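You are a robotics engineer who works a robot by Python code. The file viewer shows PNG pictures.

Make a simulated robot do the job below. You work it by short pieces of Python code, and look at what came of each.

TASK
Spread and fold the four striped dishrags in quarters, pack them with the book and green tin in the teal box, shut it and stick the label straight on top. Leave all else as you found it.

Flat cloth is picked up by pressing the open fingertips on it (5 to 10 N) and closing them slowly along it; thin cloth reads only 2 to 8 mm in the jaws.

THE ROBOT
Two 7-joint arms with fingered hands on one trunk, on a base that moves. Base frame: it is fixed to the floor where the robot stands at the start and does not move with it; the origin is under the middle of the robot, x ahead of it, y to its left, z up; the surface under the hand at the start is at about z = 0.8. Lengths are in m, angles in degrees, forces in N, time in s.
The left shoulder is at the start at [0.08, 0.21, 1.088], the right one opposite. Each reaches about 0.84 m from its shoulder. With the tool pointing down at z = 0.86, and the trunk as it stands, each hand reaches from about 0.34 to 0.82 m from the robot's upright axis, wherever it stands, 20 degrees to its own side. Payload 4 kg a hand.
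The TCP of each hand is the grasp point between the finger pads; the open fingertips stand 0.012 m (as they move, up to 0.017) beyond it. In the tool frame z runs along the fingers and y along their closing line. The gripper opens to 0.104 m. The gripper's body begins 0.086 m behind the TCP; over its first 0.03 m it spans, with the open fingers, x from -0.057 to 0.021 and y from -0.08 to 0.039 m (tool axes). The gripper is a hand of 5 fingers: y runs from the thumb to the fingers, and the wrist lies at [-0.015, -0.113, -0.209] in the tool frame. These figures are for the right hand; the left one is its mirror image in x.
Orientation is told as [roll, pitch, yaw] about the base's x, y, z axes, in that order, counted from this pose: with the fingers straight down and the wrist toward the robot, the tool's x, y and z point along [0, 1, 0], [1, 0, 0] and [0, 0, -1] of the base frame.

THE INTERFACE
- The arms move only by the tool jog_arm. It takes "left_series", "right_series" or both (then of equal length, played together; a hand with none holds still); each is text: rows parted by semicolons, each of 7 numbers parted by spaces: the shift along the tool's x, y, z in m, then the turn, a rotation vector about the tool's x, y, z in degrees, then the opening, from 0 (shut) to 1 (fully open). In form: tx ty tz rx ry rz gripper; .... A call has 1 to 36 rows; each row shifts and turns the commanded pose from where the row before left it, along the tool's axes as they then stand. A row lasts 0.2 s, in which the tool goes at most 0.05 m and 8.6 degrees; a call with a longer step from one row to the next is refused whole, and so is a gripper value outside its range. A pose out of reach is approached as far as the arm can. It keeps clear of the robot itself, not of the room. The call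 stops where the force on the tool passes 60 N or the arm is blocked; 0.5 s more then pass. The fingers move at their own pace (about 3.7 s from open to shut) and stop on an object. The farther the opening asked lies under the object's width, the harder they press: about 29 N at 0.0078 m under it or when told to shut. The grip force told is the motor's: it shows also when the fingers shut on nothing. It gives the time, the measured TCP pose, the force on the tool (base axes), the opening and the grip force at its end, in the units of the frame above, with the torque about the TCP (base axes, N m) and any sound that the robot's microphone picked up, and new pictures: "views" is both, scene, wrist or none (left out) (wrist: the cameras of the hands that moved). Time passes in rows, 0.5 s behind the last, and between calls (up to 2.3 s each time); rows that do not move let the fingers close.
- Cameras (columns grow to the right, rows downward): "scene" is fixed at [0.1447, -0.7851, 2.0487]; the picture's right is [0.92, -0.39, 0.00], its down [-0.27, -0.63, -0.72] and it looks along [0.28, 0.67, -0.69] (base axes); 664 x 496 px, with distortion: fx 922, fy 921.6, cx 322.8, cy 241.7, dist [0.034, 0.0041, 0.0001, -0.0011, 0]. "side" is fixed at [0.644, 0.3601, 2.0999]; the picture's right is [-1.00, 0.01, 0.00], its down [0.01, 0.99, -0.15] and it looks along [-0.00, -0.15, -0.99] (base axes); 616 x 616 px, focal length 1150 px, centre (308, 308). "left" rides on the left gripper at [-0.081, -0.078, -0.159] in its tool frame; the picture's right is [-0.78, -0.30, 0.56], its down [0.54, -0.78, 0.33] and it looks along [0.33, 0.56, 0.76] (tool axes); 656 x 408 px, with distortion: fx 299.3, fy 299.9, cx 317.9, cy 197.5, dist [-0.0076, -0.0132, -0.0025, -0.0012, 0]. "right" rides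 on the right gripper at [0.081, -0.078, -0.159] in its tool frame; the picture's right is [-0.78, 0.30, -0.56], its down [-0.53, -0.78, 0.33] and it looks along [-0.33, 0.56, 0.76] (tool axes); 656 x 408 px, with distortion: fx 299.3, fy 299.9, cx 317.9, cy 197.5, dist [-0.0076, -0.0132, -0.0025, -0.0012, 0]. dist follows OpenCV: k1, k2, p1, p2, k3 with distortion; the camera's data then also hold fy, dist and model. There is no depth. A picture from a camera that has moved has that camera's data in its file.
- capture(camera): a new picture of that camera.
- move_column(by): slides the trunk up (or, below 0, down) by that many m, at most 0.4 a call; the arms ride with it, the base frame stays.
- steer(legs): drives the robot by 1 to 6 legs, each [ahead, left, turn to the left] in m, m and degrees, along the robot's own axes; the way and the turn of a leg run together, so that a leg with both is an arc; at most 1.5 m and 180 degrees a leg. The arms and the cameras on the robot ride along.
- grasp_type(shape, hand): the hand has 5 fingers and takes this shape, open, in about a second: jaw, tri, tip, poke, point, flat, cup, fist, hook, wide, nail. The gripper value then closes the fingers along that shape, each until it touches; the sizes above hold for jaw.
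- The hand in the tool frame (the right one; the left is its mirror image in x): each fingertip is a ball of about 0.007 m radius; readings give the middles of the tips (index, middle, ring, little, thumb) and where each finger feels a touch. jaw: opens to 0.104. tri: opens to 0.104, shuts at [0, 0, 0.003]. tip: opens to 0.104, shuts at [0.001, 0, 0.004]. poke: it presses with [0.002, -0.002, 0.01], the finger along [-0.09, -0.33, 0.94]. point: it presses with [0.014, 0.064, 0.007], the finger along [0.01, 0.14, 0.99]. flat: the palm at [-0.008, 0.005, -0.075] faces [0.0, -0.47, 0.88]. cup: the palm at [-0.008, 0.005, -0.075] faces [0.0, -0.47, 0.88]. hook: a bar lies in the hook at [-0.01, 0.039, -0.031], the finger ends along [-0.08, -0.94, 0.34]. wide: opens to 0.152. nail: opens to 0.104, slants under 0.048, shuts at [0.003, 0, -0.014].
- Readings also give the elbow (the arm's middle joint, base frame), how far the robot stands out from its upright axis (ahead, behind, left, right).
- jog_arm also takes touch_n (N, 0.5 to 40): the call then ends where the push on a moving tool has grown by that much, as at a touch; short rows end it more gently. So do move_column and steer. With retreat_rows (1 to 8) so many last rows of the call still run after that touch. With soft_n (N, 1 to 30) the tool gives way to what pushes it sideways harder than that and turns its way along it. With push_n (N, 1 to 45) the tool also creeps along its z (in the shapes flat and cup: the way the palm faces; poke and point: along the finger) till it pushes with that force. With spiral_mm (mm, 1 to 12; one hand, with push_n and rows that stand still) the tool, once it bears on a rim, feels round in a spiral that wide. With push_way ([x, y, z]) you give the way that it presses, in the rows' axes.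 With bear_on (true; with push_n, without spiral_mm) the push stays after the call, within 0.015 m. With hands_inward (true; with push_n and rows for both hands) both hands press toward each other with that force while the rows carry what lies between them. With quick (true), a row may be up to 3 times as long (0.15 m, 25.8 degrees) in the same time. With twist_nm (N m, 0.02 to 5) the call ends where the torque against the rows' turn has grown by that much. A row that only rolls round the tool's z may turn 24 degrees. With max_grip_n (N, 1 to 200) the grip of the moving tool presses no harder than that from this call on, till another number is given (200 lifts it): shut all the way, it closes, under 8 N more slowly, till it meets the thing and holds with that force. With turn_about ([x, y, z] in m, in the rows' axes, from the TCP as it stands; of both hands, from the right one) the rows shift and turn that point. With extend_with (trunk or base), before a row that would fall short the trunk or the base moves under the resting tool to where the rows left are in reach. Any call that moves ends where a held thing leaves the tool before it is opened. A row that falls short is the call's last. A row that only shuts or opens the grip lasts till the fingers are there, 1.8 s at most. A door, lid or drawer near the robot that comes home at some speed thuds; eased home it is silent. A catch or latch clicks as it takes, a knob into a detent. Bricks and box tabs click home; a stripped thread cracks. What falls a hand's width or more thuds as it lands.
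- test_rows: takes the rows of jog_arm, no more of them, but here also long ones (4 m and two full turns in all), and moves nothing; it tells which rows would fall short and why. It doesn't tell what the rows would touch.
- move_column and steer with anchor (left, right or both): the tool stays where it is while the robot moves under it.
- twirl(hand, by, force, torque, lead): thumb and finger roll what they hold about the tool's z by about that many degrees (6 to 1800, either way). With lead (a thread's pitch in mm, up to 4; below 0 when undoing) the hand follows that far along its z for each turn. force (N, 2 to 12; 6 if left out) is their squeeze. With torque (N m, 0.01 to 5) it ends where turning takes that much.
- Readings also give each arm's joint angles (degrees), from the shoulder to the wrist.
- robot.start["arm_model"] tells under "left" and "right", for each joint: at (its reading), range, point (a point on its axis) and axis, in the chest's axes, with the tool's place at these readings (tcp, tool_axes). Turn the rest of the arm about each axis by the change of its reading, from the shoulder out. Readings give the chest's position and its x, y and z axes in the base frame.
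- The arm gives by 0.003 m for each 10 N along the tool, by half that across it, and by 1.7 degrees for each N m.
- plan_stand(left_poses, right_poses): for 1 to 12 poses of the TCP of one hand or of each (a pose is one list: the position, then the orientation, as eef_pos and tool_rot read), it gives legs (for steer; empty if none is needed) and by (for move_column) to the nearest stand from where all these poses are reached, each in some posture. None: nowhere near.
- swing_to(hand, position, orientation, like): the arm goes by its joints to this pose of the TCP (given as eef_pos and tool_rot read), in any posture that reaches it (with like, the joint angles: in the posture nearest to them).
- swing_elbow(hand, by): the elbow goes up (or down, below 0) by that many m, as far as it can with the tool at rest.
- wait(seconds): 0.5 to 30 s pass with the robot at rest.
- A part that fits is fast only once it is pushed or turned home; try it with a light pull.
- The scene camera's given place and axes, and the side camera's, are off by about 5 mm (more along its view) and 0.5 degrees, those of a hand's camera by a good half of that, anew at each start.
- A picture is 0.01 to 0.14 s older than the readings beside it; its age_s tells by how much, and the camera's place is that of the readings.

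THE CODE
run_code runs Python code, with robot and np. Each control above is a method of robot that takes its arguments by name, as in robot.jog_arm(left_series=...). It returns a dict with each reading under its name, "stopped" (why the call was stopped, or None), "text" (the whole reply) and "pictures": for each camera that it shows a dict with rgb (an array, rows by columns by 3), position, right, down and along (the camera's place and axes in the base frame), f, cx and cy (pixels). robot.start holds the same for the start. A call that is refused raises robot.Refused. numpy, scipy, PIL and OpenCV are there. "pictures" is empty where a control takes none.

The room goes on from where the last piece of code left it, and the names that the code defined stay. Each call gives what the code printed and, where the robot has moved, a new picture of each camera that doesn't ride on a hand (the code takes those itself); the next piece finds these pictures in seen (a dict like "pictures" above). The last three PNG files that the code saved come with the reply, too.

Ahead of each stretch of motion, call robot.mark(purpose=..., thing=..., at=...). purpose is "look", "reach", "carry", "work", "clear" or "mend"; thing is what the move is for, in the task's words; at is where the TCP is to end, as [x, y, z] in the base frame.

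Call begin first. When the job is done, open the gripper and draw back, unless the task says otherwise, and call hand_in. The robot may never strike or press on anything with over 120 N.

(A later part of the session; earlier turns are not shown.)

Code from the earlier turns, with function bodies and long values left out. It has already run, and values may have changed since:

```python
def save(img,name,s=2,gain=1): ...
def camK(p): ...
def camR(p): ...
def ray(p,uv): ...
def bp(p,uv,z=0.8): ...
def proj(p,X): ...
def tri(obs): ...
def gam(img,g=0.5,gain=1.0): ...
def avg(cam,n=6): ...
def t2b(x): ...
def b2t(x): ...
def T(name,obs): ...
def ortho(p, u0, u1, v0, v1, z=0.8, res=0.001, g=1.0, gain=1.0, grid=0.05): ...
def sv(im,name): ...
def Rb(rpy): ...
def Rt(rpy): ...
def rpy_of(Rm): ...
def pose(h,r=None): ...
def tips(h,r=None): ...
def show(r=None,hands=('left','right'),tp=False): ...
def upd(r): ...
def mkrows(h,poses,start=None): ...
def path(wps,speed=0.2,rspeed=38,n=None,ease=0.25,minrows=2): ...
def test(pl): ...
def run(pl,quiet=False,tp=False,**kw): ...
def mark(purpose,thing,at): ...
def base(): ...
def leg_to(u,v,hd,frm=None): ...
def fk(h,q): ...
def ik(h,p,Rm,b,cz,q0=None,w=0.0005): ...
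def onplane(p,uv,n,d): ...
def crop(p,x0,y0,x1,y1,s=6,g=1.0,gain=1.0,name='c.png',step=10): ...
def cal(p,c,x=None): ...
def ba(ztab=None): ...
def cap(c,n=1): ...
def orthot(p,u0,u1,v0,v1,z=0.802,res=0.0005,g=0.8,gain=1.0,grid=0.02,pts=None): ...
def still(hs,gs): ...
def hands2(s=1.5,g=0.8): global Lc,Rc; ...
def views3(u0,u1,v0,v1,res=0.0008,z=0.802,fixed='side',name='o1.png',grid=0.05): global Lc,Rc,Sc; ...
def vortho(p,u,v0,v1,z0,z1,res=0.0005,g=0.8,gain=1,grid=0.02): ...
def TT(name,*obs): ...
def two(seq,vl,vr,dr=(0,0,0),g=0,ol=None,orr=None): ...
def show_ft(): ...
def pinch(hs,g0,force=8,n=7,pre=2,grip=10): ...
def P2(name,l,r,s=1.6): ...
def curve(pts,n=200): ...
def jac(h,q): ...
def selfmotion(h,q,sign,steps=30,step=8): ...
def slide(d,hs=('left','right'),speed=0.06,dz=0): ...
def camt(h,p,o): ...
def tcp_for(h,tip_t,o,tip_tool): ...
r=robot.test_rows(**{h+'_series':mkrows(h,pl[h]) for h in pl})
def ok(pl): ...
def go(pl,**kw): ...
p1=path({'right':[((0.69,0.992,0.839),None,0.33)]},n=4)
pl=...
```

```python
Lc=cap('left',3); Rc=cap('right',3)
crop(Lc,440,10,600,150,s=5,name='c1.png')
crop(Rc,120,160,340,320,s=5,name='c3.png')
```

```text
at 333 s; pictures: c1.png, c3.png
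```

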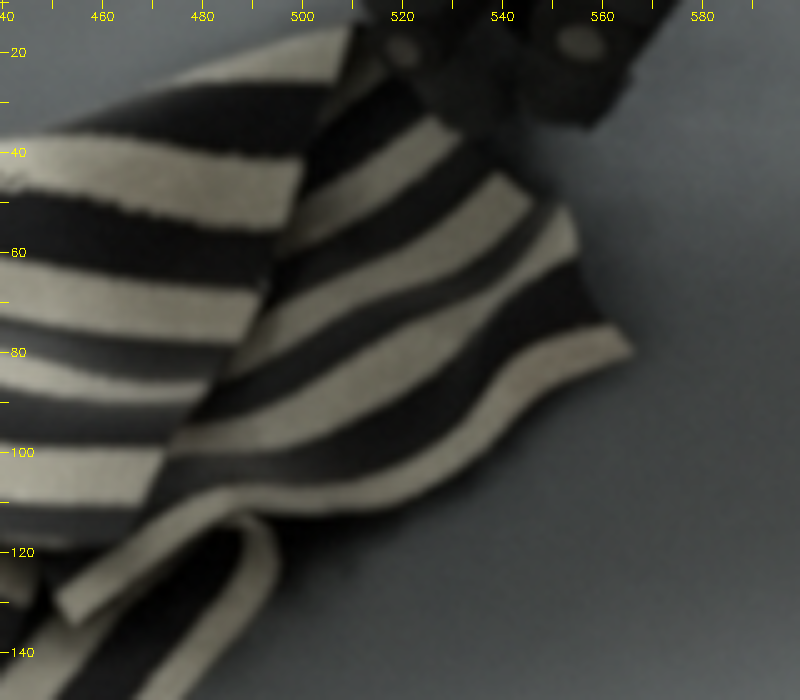

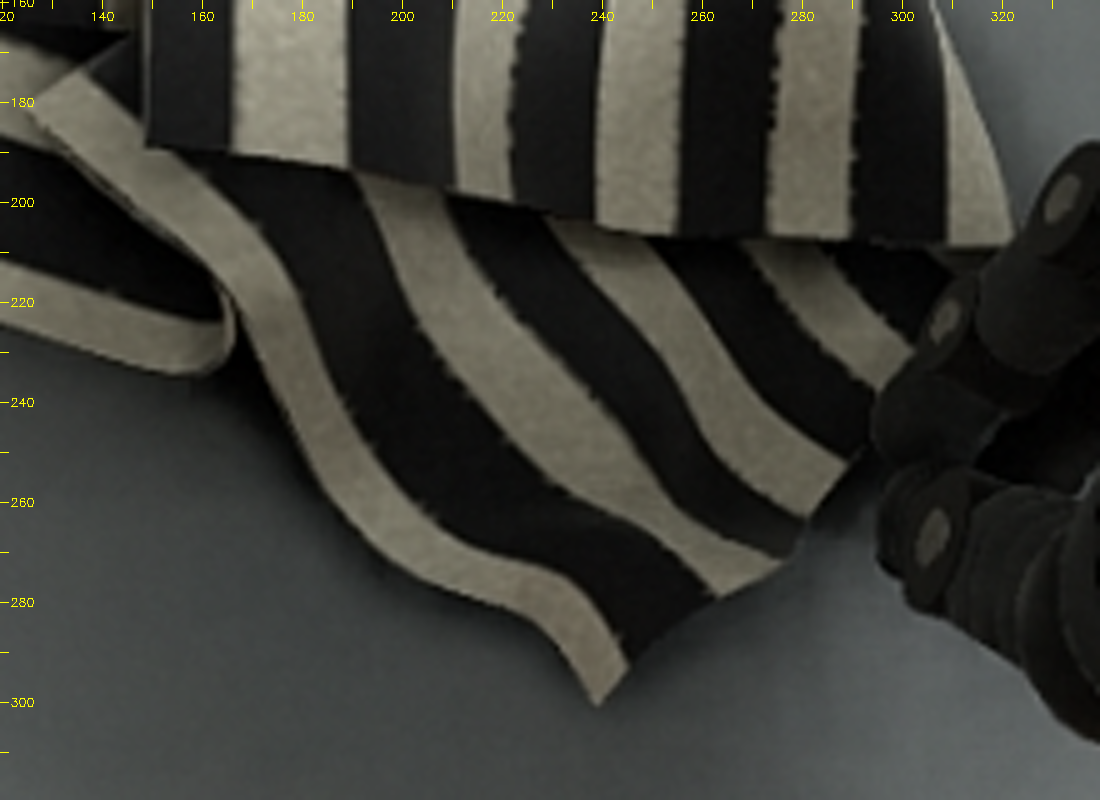

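```python
TT('corner',(Lc,(566.5,79.5)),(Rc,(239,300.5)))
TT('w1/b1 edge',(Lc,(561.5,74.5)),(Rc,(245,293)))
TT('b1/w2 edge',(Lc,(555,60.5)),(Rc,(262.5,279)))
TT('w2/b2 edge',(Lc,(552.5,50.5)),(Rc,(277,271.5)))
TT('b2/w3 edge',(Lc,(545.5,50)),(Rc,(281,262.5)))
TT('w3/b3 edge',(Lc,(539,44)),(Rc,(289,251.5)))
TT('Z tip',(Lc,(454,134.5)),(Rc,(125,180)))
sv(orthot(Rc,0.48,0.62,0.87,1.09,0.804,0.0003,g=0.8,gain=1.3,grid=0.01),'o1.png')
```

```text
corner [0.5107 0.9286 0.8012] [[-0.0, 0.0], [0.0, 0.0]]
w1/b1 edge [0.5154 0.9273 0.8041] [[0.1, -0.0], [-0.0, -0.1]]
b1/w2 edge [0.5249 0.9209 0.8102] [[-0.1, 0.0], [0.0, 0.1]]
w2/b2 edge [0.5322 0.9128 0.811 ] [[-0.0, 0.0], [0.0, 0.0]]
b2/w3 edge [0.541  0.9088 0.8052] [[0.2, -0.0], [-0.0, -0.2]]
w3/b3 edge [0.5499 0.9048 0.8058] [[-0.3, 0.1], [0.1, 0.4]]
Z tip [0.5524 1.0125 0.8099] [[0.6, 0.1], [0.1, -0.9]]
at 333 s; pictures: o1.png
```

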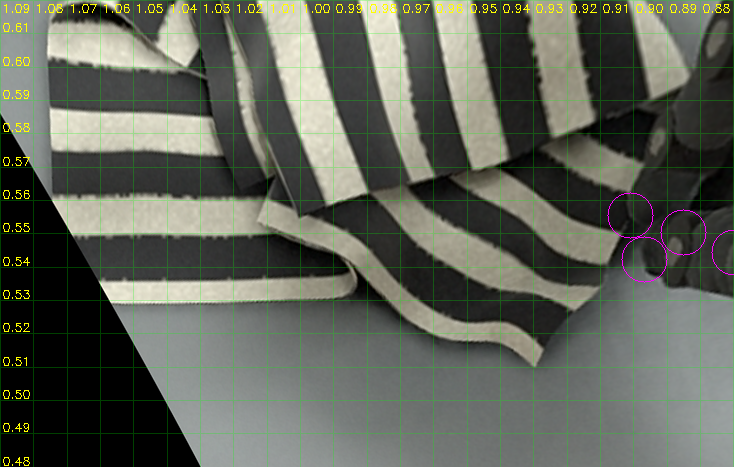

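```python
c=np.array([0.5107,0.9286]); 
def nh(y): a=np.radians(y); return np.array([np.cos(a),np.sin(a)]),np.array([-np.sin(a),np.cos(a)])
n,h=nh(-31)
t0=c+(0.006+0.018)*n+0.023*h; print(t0)
pl=path({'right':[((0.545,0.905,0.842),(0,-2,-17),0.2),((t0[0],t0[1],0.834),(0,-2,-31),0.2),((t0[0],t0[1],0.8128),(0,-2,-31),0.2)]},speed=0.06)
go(pl,tp=True)
c2=np.array([0.492,0.858]); n2,h2=nh(0); t1=c2+(0.024)*n2+0.023*h2
pl=path({'right':[((t1[0],t1[1],0.8125),(0,-2,0),0.2)]},speed=0.05)
go(pl,tp=True)
hands2(1.0)
views3(0.45,0.75,0.82,1.14,fixed='scene',res=0.0007,grid=0.025)
```

```text
[0.5431 0.936 ]
t 335.1 stopped: None | base [-0.0188  0.9401] -0.2 chest z 1.2302
  right [0.5428 0.9365 0.8133] [ -0.1  -2.  -31. ] F [-0.1 -0.6  2.3] w 0.0218 gf 0.1 q [-14  39 -38  61 -16 -85  79] elb [0.23 0.76 0.99]
    tips [[0.5599, 0.9336, 0.8102], [0.5518, 0.918, 0.8105], [0.5442, 0.9028, 0.8146], [0.5377, 0.8906, 0.8261], [0.5272, 0.9458, 0.8092]]
  > right joints allow a turn about the tool's z of: [50.0, -150.0]
t 337.2 stopped: None | base [-0.0188  0.9401] -0.2 chest z 1.2302
  right [0.5161 0.8813 0.8134] [ 0.1 -2.2 -0.2] F [0.8 0.7 3.9] w 0.0216 gf 0.0 q [ 10  21 -42  85  -8 -68  36] elb [0.15 0.7  0.95]
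    tips [[0.5337, 0.8875, 0.8093], [0.5334, 0.87, 0.8106], [0.5346, 0.853, 0.8147], [0.5352, 0.8392, 0.8261], [0.4981, 0.8813, 0.8092]]
  > right joints allow a turn about the tool's z of: [120.0, -150.0]
at 337 s; pictures: scene, side, hands.png, o1.png
```

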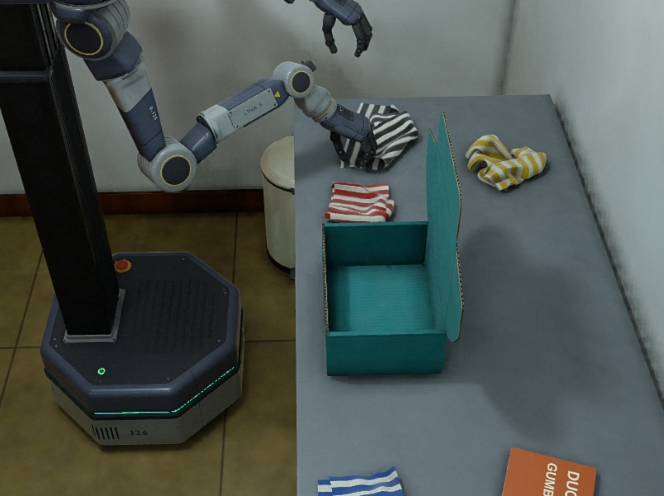

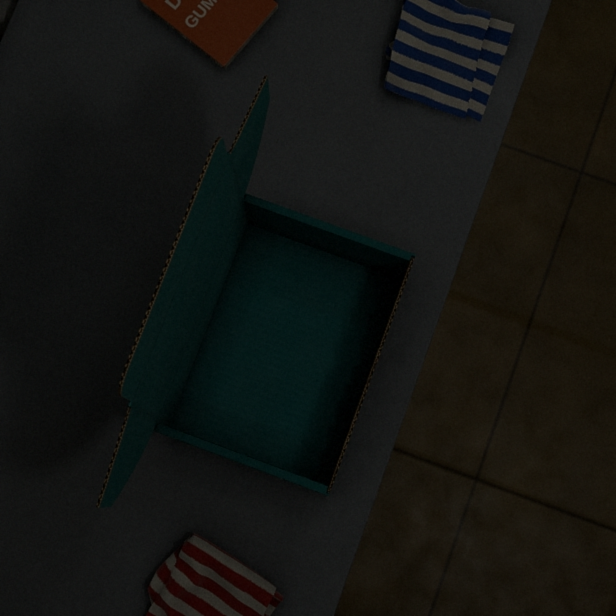

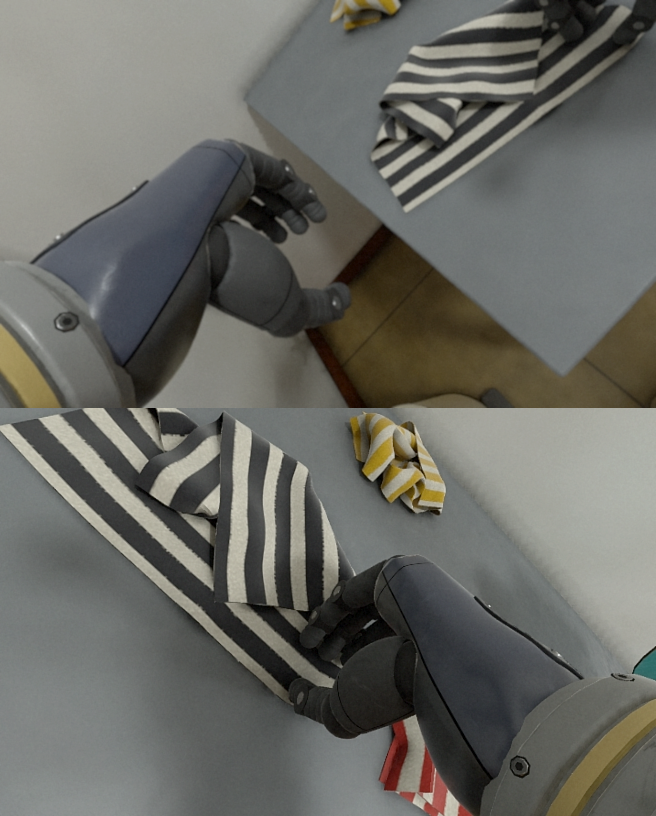

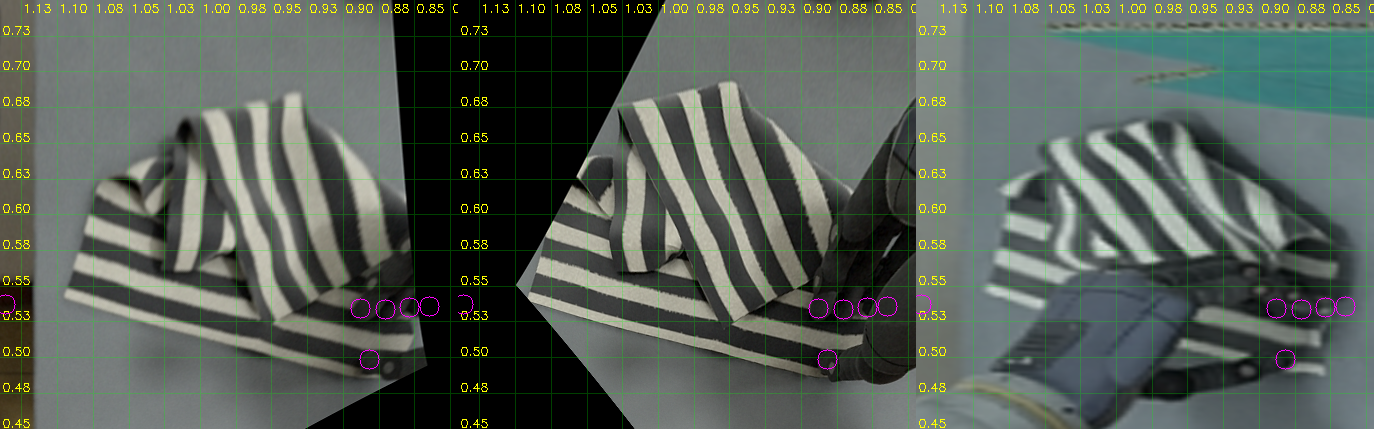

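```python
pl=path({'right':[((0.517,0.880,0.822),(0,-2,0),0.25),((0.520,0.875,0.826),(0,-2,-1),0.38),((0.5225,0.872,0.826),(0,-2,-2),0.38)],
 'left':[((0.53,1.125,0.885),(0,-4,-18),0.40),((0.56,1.08,0.85),(0,-2,-14),0.38),((0.5695,1.0657,0.83),(0,-2,-13),0.38)]},speed=0.10)
print(len(pl['left']),min(np.linalg.norm(camt('left',x[0],x[1])-camt('right',y[0],y[1])) for x,y in zip(pl['left'],pl['right'])))
go(pl,tp=True)
hands2(1.0)
views3(0.46,0.64,0.82,1.14,fixed='scene',res=0.0007,grid=0.025)
```

```text
9 0.05720059204676547
t 339.4 stopped: None | base [-0.0188  0.9401] -0.2 chest z 1.2299
  right [0.5224 0.8712 0.8242] [-0.1 -1.7 -1.7] F [-0.9 -0.  -0.7] w 0.0378 gf 0.1 q [ 11  23 -43  85  -6 -70  36] elb [0.16 0.7  0.95]
    tips [[0.5491, 0.8769, 0.8213], [0.5493, 0.8599, 0.8208], [0.5493, 0.8426, 0.8248], [0.5504, 0.8276, 0.8372], [0.4944, 0.8723, 0.8201]]
  left [0.5695 1.0659 0.8294] [ -0.1  -1.6 -13. ] F [-0.3  1.3 -0.1] w 0.04 gf 0.1 q [ 38  51 -85  78  31 -53  34] elb [0.23 1.31 1.04]
    tips [[0.5943, 1.0535, 0.8258], [0.5981, 1.0705, 0.8261], [0.6024, 1.0868, 0.8297], [0.6077, 1.102, 0.8426], [0.5422, 1.0718, 0.8251]]
  > left joints allow a turn about the tool's z of: [100.0, -120.0]
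  > right joints allow a turn about the tool's z of: [120.0, -150.0]
at 339 s; pictures: scene, side, hands.png, o1.png
```

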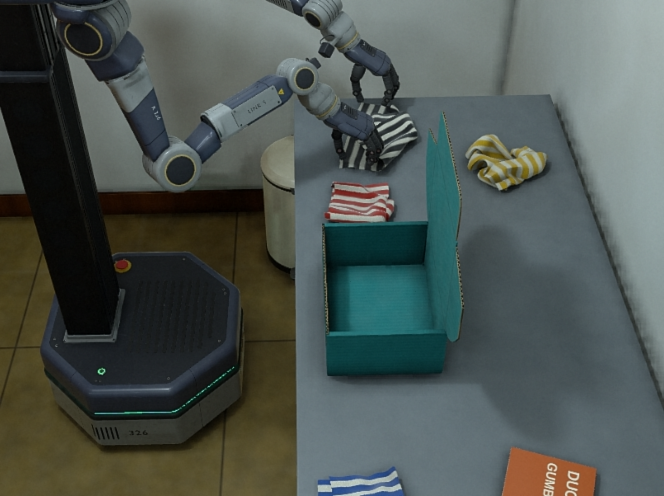

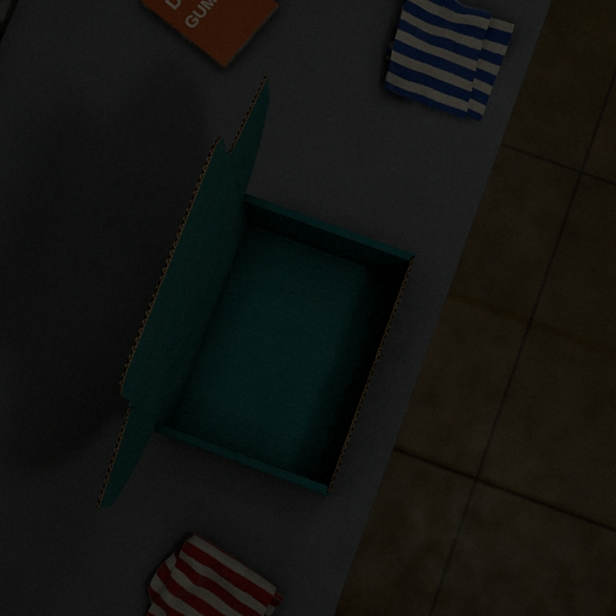

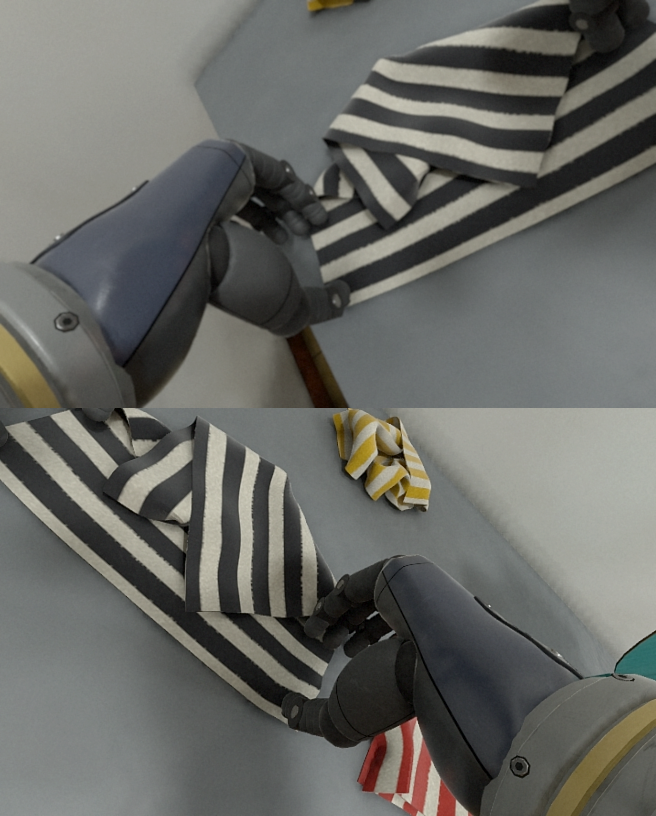

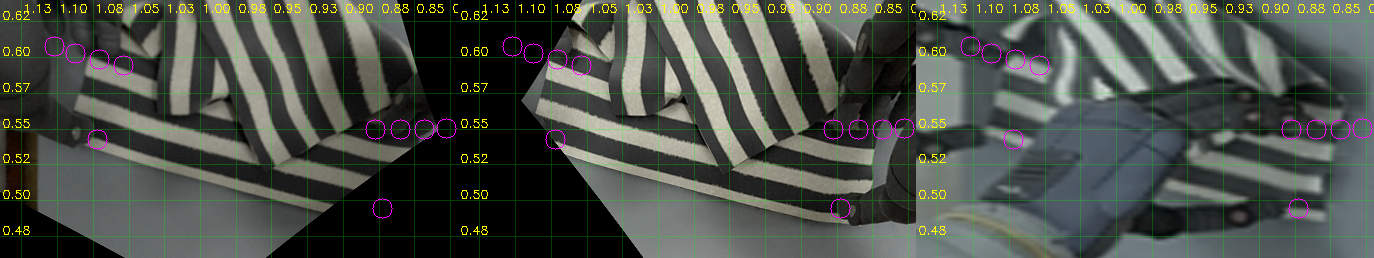

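```python
pl=path({'right':[((0.5235,0.873,0.8138),(0,-2,-2),0.38)],'left':[((0.570,1.0645,0.8138),(0,-2,-13),0.38)]},speed=0.04)
go(pl,quiet=True)
pinch(('left','right'),0.38,force=7,n=7,grip=10)
hands2(1.0)
```

```text
t 344.2 stopped: None | base [-0.0188  0.9401] -0.2 chest z 1.2299
  left [0.5713 1.0632 0.8105] [ -0.1  -2.5 -13.1] F [-0.7  1.5  7.4] w 0.0137 gf 9.6 q [ 38  49 -85  75  28 -49  34] elb [0.23 1.3  1.03]
    tips [[0.5799, 1.0549, 0.8083], [0.5861, 1.0712, 0.8092], [0.5864, 1.0882, 0.8104], [0.5916, 1.1025, 0.8221], [0.5669, 1.0634, 0.8103]]
  right [0.5243 0.8734 0.8106] [-0.1 -2.6 -2.1] F [1.6 0.2 7.6] w 0.0134 gf 10.0 q [ 10  23 -43  83  -8 -67  38] elb [0.16 0.7  0.95]
    tips [[0.5354, 0.8789, 0.8077], [0.5373, 0.8614, 0.8076], [0.5322, 0.8452, 0.8116], [0.5344, 0.8296, 0.8235], [0.5204, 0.8745, 0.8102]]
  > left_mean force: [0.3, 1.26, 5.67]
  > right_mean force: [-0.18, -0.62, 5.9]
  > left joints allow a turn about the tool's z of: [100.0, -120.0]
  > right joints allow a turn about the tool's z of: [120.0, -140.0]
at 344 s; pictures: scene, side, hands.png
```

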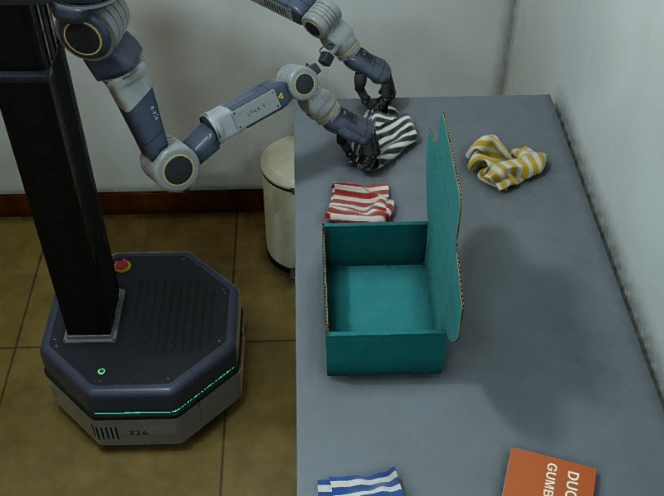

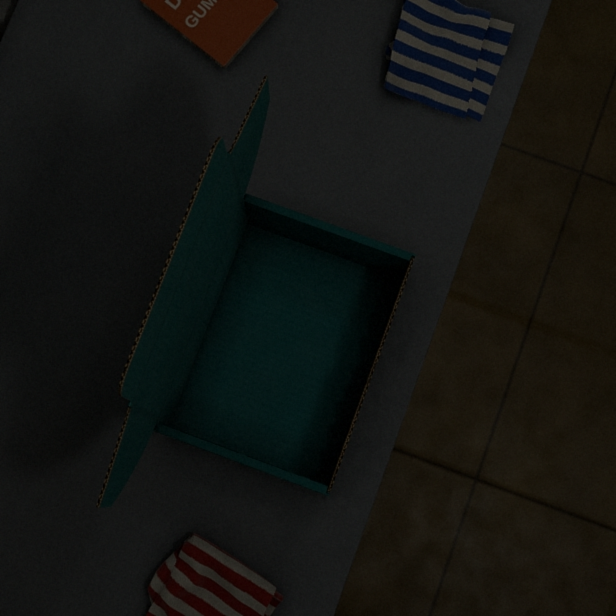

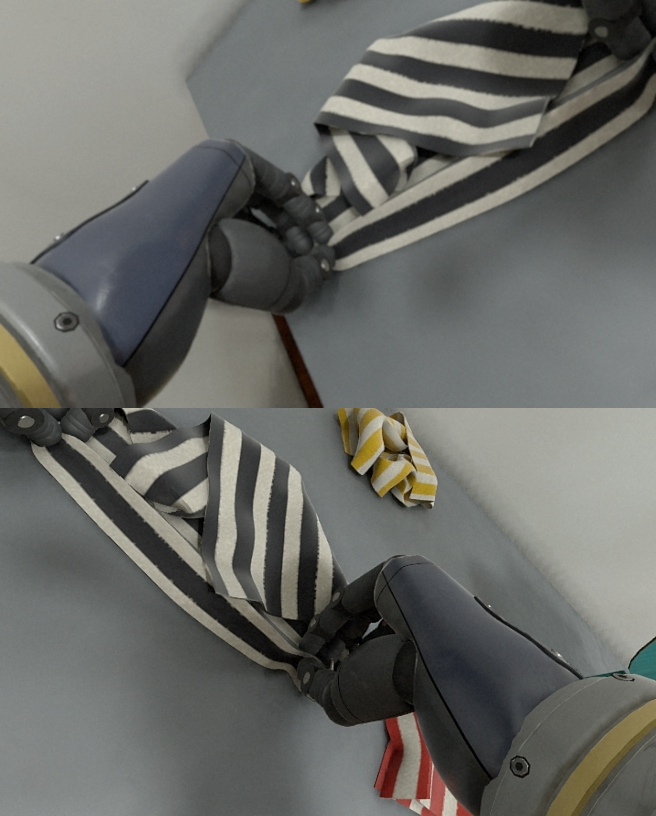

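```python
pl=path({'right':[((0.526,0.8735,0.85),(0,-2,0),0),((0.535,0.873,0.95),(0,-2,5),0),((0.52,0.872,1.045),(0,-2,8),0)],
 'left':[((0.569,1.063,0.85),(0,-2,-13),0),((0.553,1.064,0.95),(0,-2,-10),0),((0.52,1.065,1.045),(0,-2,-8),0)]},speed=0.10)
print(len(pl['left']),min(np.linalg.norm(camt('left',x[0],x[1])-camt('right',y[0],y[1])) for x,y in zip(pl['left'],pl['right'])))
go(pl,tp=True)
hands2(1.0)
Sc=cap('scene',3); crop(Sc,280,0,440,180,s=5,name='c2.png')
```

```text
17 0.05369156434840914
t 348.3 stopped: None | base [-0.0188  0.9401] -0.2 chest z 1.2308
  right [0.5214 0.8708 1.0418] [ 0.3 -1.4  7.9] F [-0.3 -1.3 -1.3] w 0.0098 gf 10.2 q [   8   49  -34   99   15 -103   26] elb [0.27 0.69 1.02]
    tips [[0.5313, 0.8781, 1.0387], [0.5329, 0.8612, 1.0395], [0.5317, 0.8447, 1.0415], [0.5356, 0.8306, 1.0536], [0.5173, 0.8711, 1.0415]]
  left [0.5203 1.0645 1.042 ] [ 0.  -2.  -7.7] F [-1.2  1.7  1.1] w 0.0118 gf 9.9 q [ 38  70 -68 103  44 -87  44] elb [0.27 1.33 1.12]
    tips [[0.5298, 1.0572, 1.0388], [0.5328, 1.0742, 1.0396], [0.532, 1.0896, 1.0421], [0.5359, 1.1059, 1.0539], [0.5158, 1.0643, 1.0418]]
  > left joints allow a turn about the tool's z of: [180.0, -150.0]
  > right joints allow a turn about the tool's z of: [140.0, -140.0]
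  off goal right [ 0.0014 -0.0012 -0.0032]
  off goal left [ 0.0003 -0.0005 -0.003 ]
at 350 s; pictures: scene, side, hands.png, c2.png
```

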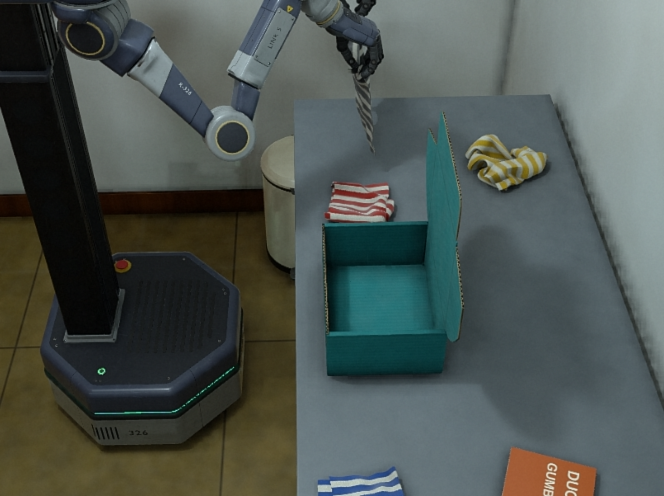

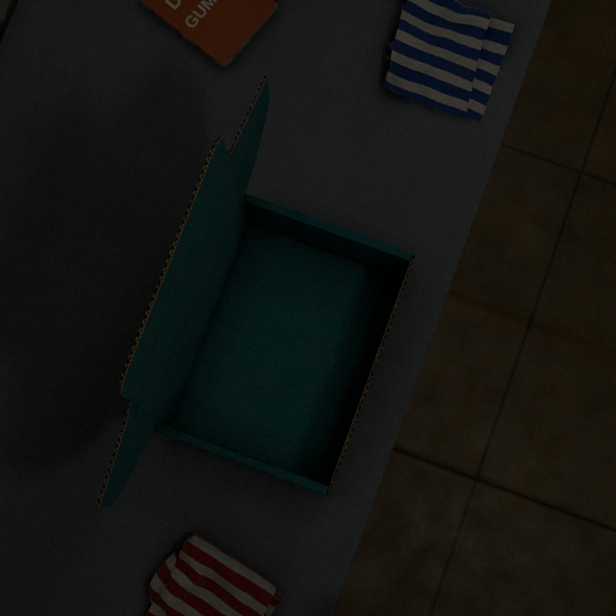

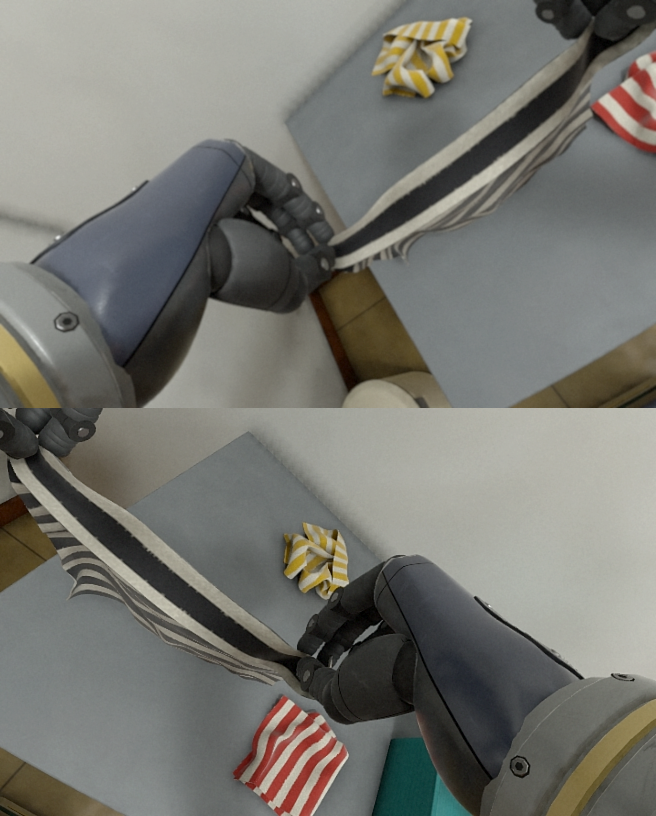

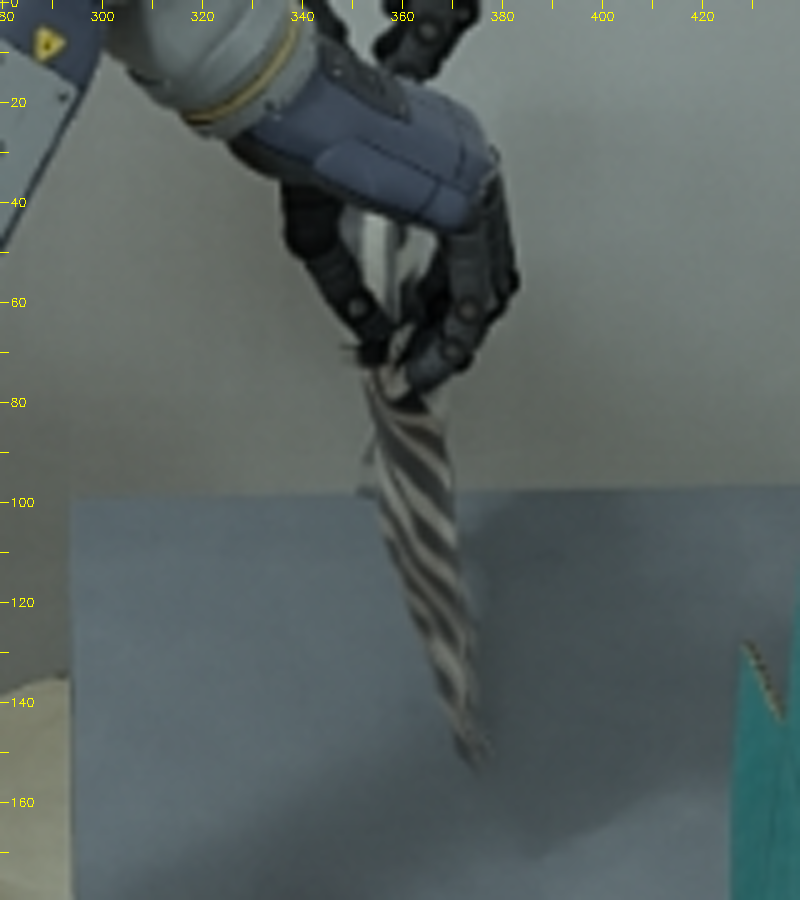

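```python
pl=path(two([(0.43,1.03),(0.375,0.975),(0.40,0.945),(0.48,0.912),(0.575,0.876)],1.065,0.872,ol=(0,-2,-8),orr=(0,-2,8)),speed=0.11)
mark('work','black striped dishrag',(0.575,1.065,0.876))
go(pl,tp=True)
hands2(1.0)
views3(0.38,0.64,0.82,1.14,fixed='scene',res=0.0007,grid=0.025)
```

```text
t 355.4 stopped: None | base [-0.0188  0.9401] -0.2 chest z 1.2297
  left [0.5747 1.0659 0.8756] [ 0.4 -1.8 -8.2] F [-0.2  1.3 -0.3] w 0.0118 gf 10.2 q [ 37  58 -84  83  32 -60  42] elb [0.25 1.32 1.07]
    tips [[0.5841, 1.0585, 0.8723], [0.5873, 1.0755, 0.8732], [0.5867, 1.0909, 0.8758], [0.5907, 1.107, 0.8877], [0.5702, 1.0657, 0.8755]]
  right [0.576  0.8722 0.8756] [ 0.  -2.   7.9] F [-0.2  0.2 -0.9] w 0.0098 gf 9.6 q [ 12  37 -43  79   9 -70  25] elb [0.22 0.68 0.98]
    tips [[0.5859, 0.8795, 0.8726], [0.5875, 0.8626, 0.8735], [0.5863, 0.8461, 0.8755], [0.59, 0.8321, 0.8877], [0.5719, 0.8726, 0.8753]]
  > left joints allow a turn about the tool's z of: [110.0, -120.0]
  > right joints allow a turn about the tool's z of: [110.0, -110.0]
at 356 s; pictures: scene, side, hands.png, o1.png
```

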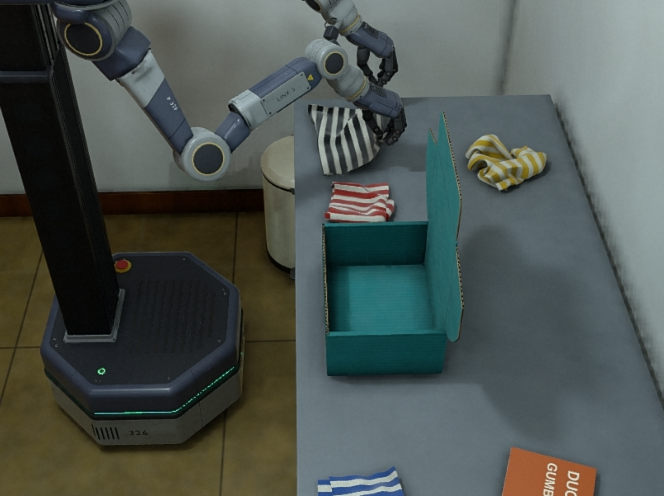

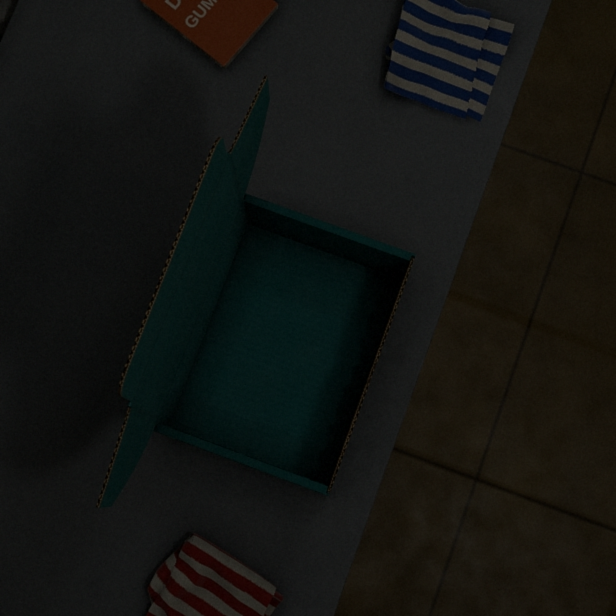

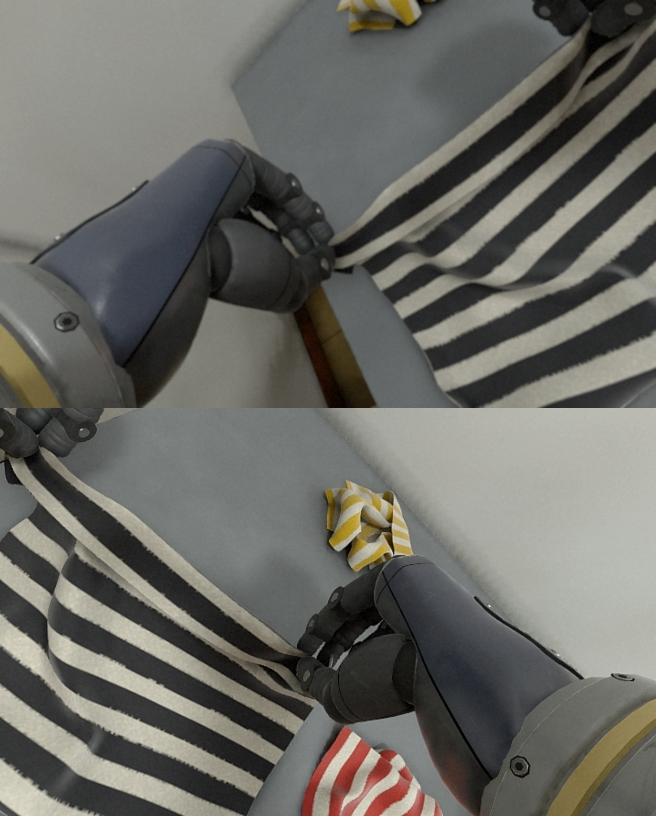

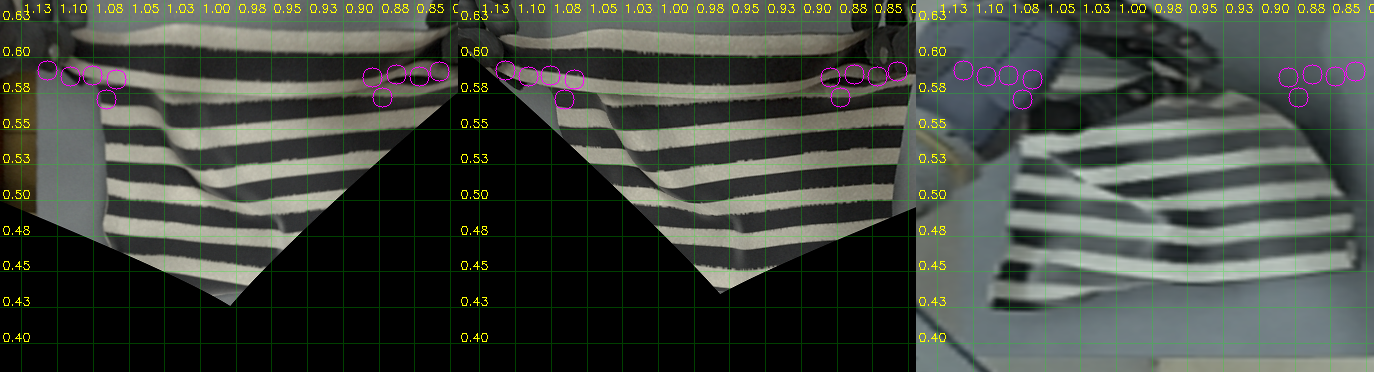

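```python
Sc=cap('scene',6); crop(Sc,295,90,400,190,s=9,name='c2.png')
Lc=cap('left',3); Rc=cap('right',3)
crop(Lc,400,200,656,408,s=4,name='c1.png')
crop(Rc,0,200,320,408,s=3.5,name='c3.png')
```

```text
at 356 s; pictures: c2.png, c1.png, c3.png
```

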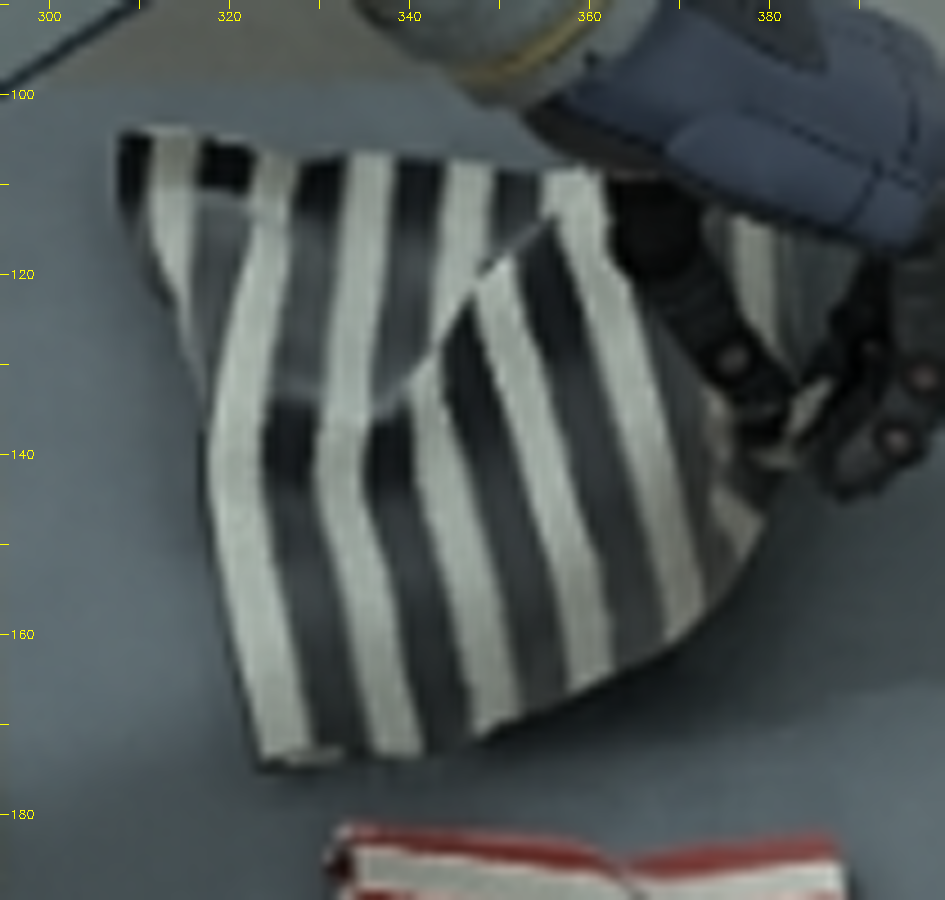

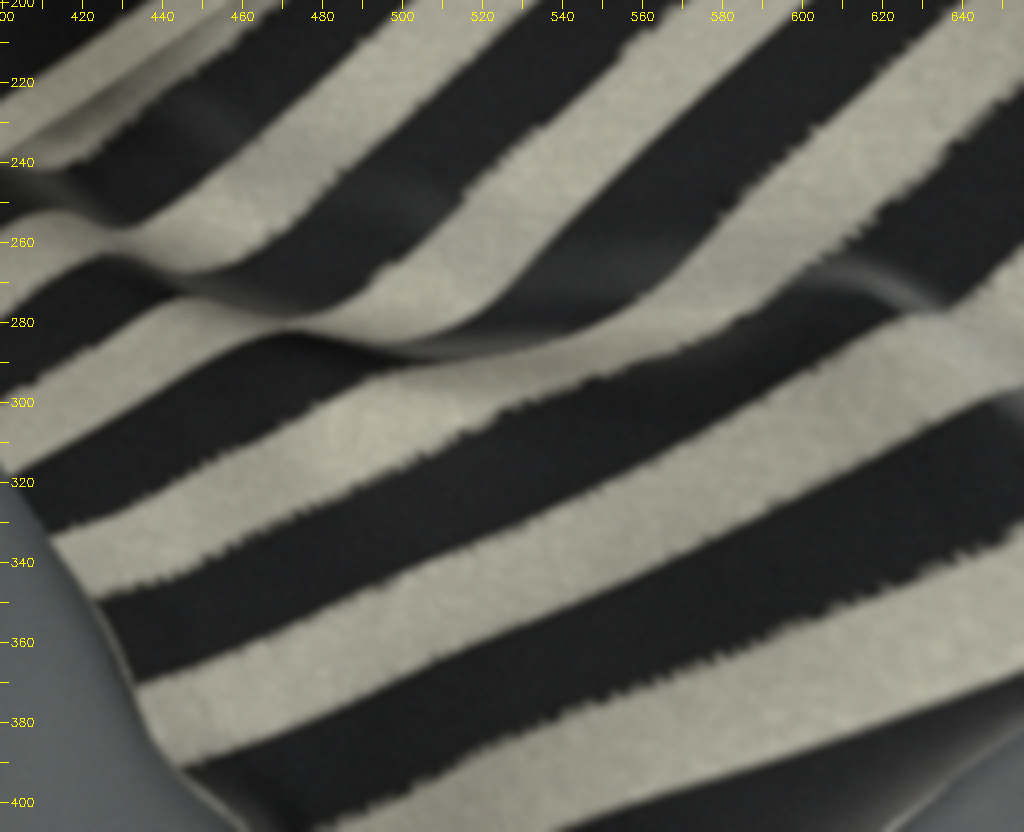

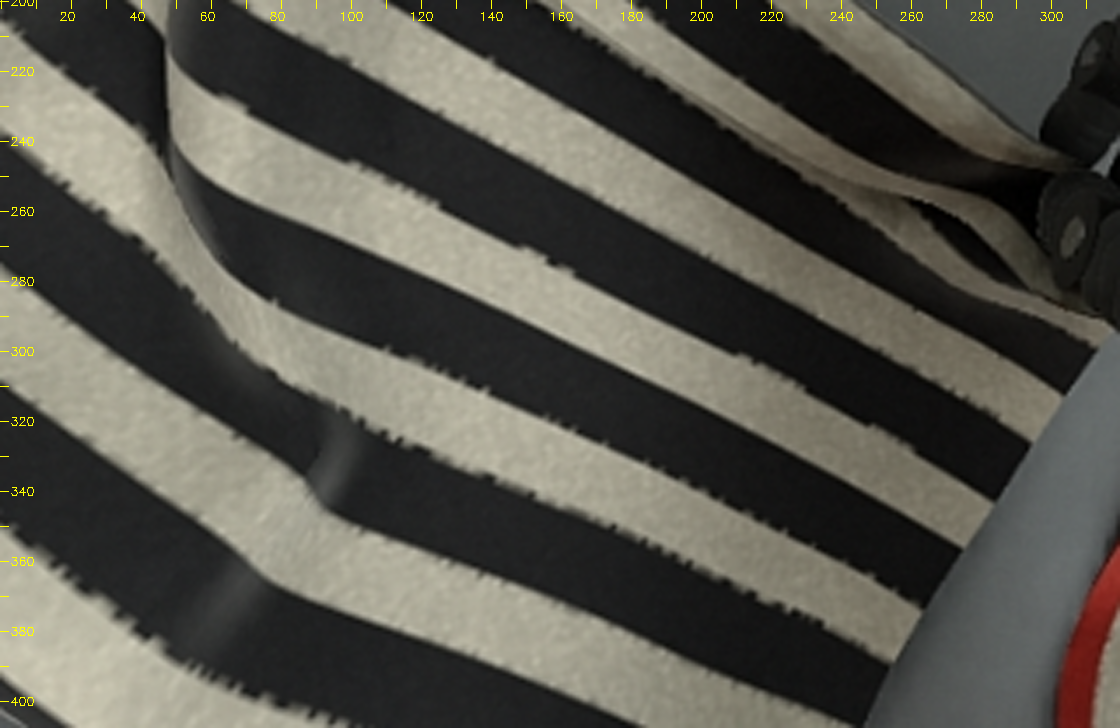

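```python
pl=path(two([(0.545,0.95),(0.48,1.025),(0.385,1.035),(0.35,1.015),(0.35,0.965)],1.065,0.872,ol=(0,-2,-8),orr=(0,-2,8)),speed=0.13)
mark('mend','black striped dishrag',(0.35,1.065,0.965))
go(pl,tp=True)
hands2(1.0)
Sc=cap('scene',3); crop(Sc,220,20,380,210,s=4,name='c2.png')
```

```text
t 359.7 stopped: None | base [-0.0188  0.9401] -0.2 chest z 1.2303
  left [0.3498 1.0645 0.9648] [-0.1 -1.9 -8.1] F [-1.3  1.3  0.3] w 0.0118 gf 10.5 q [ 58  58 -99 136  26 -90  63] elb [0.18 1.38 1.07]
    tips [[0.3593, 1.0571, 0.9616], [0.3624, 1.0741, 0.9623], [0.3618, 1.0896, 0.9648], [0.3658, 1.1058, 0.9766], [0.3454, 1.0643, 0.9647]]
  right [0.3494 0.8705 0.9646] [ 0.1 -2.2  8.3] F [-0.4 -0.9 -0.4] w 0.0098 gf 10.0 q [  40   38  -87  132   10 -103   53] elb [0.19 0.6  1.  ]
    tips [[0.3592, 0.8779, 0.9616], [0.361, 0.8609, 0.9625], [0.3598, 0.8444, 0.9645], [0.3636, 0.8304, 0.9767], [0.3453, 0.8708, 0.9642]]
  > left joints allow a turn about the tool's z of: [250.0, -30.0]
  > right joints allow a turn about the tool's z of: [10.0, -250.0]
at 361 s; pictures: scene, side, hands.png, c2.png
```

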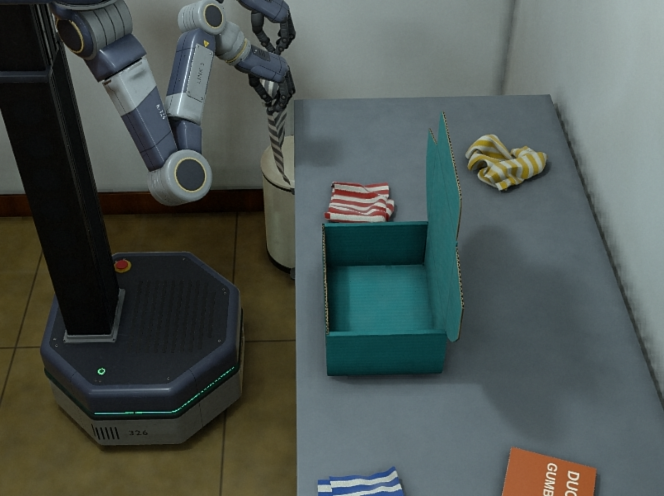

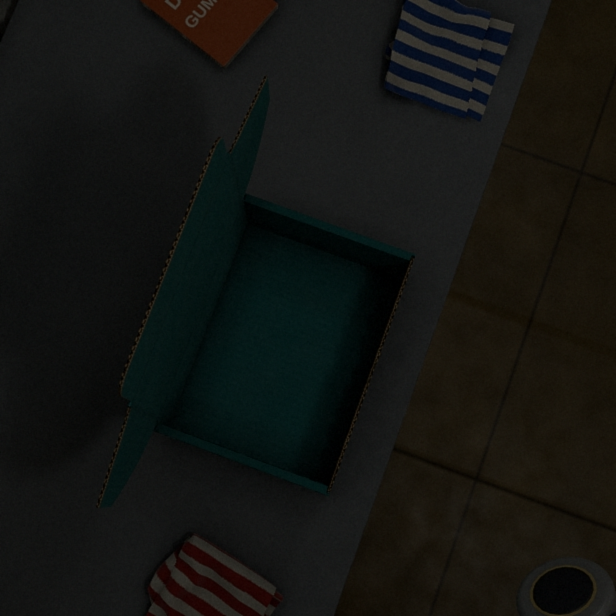

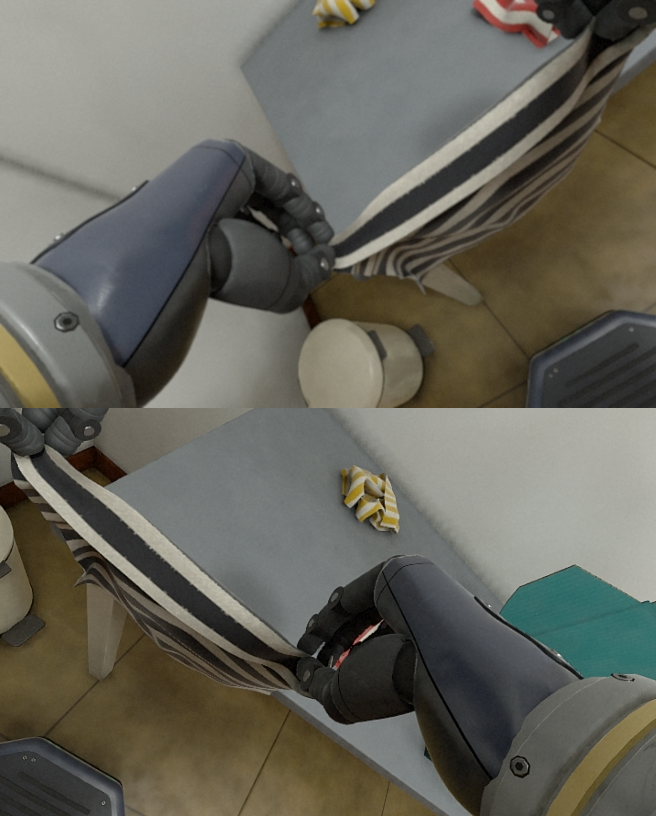

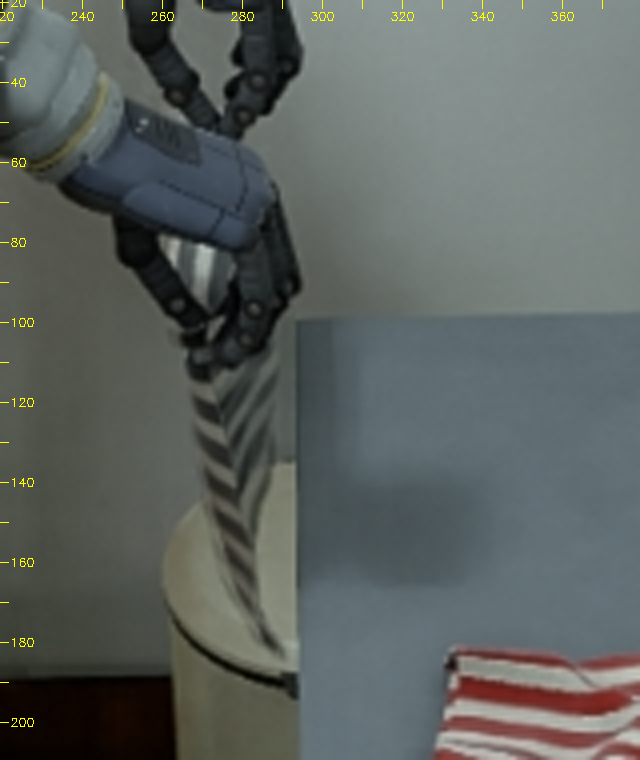

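```python
pl=path(two([(0.365,0.93),(0.41,0.905),(0.49,0.888),(0.575,0.876)],1.068,0.873,ol=(0,-2,-8),orr=(0,-2,8)),speed=0.10)
mark('work','black striped dishrag',(0.575,1.068,0.876))
go(pl,tp=True)
hands2(1.0)
views3(0.38,0.64,0.82,1.14,fixed='scene',res=0.0007,grid=0.025)
Sc=cap('scene',6); crop(Sc,295,90,400,190,s=7,name='c2.png')
```

```text
t 365.6 stopped: None | base [-0.0188  0.9401] -0.2 chest z 1.2295
  left [0.5754 1.0687 0.8773] [ 0.  -2.3 -7.9] F [-1.4  0.4 -0.7] w 0.0118 gf 10.2 q [ 38  62 -90  83  34 -58  47] elb [0.26 1.33 1.09]
    tips [[0.5849, 1.0613, 0.8741], [0.5879, 1.0784, 0.8749], [0.5873, 1.0938, 0.8774], [0.5912, 1.11, 0.8892], [0.5709, 1.0685, 0.8771]]
  right [0.5749 0.8732 0.8761] [ 0.1 -2.1  7.9] F [-1.   0.3 -0.7] w 0.0098 gf 10.4 q [ 25  51 -73  80  23 -66  43] elb [0.26 0.62 1.04]
    tips [[0.5848, 0.8805, 0.8731], [0.5864, 0.8636, 0.8739], [0.5852, 0.847, 0.876], [0.5889, 0.833, 0.8881], [0.5708, 0.8735, 0.8758]]
  > left joints allow a turn about the tool's z of: [110.0, -130.0]
  > right joints allow a turn about the tool's z of: [110.0, -110.0]
at 366 s; pictures: scene, side, hands.png, o1.png, c2.png
```

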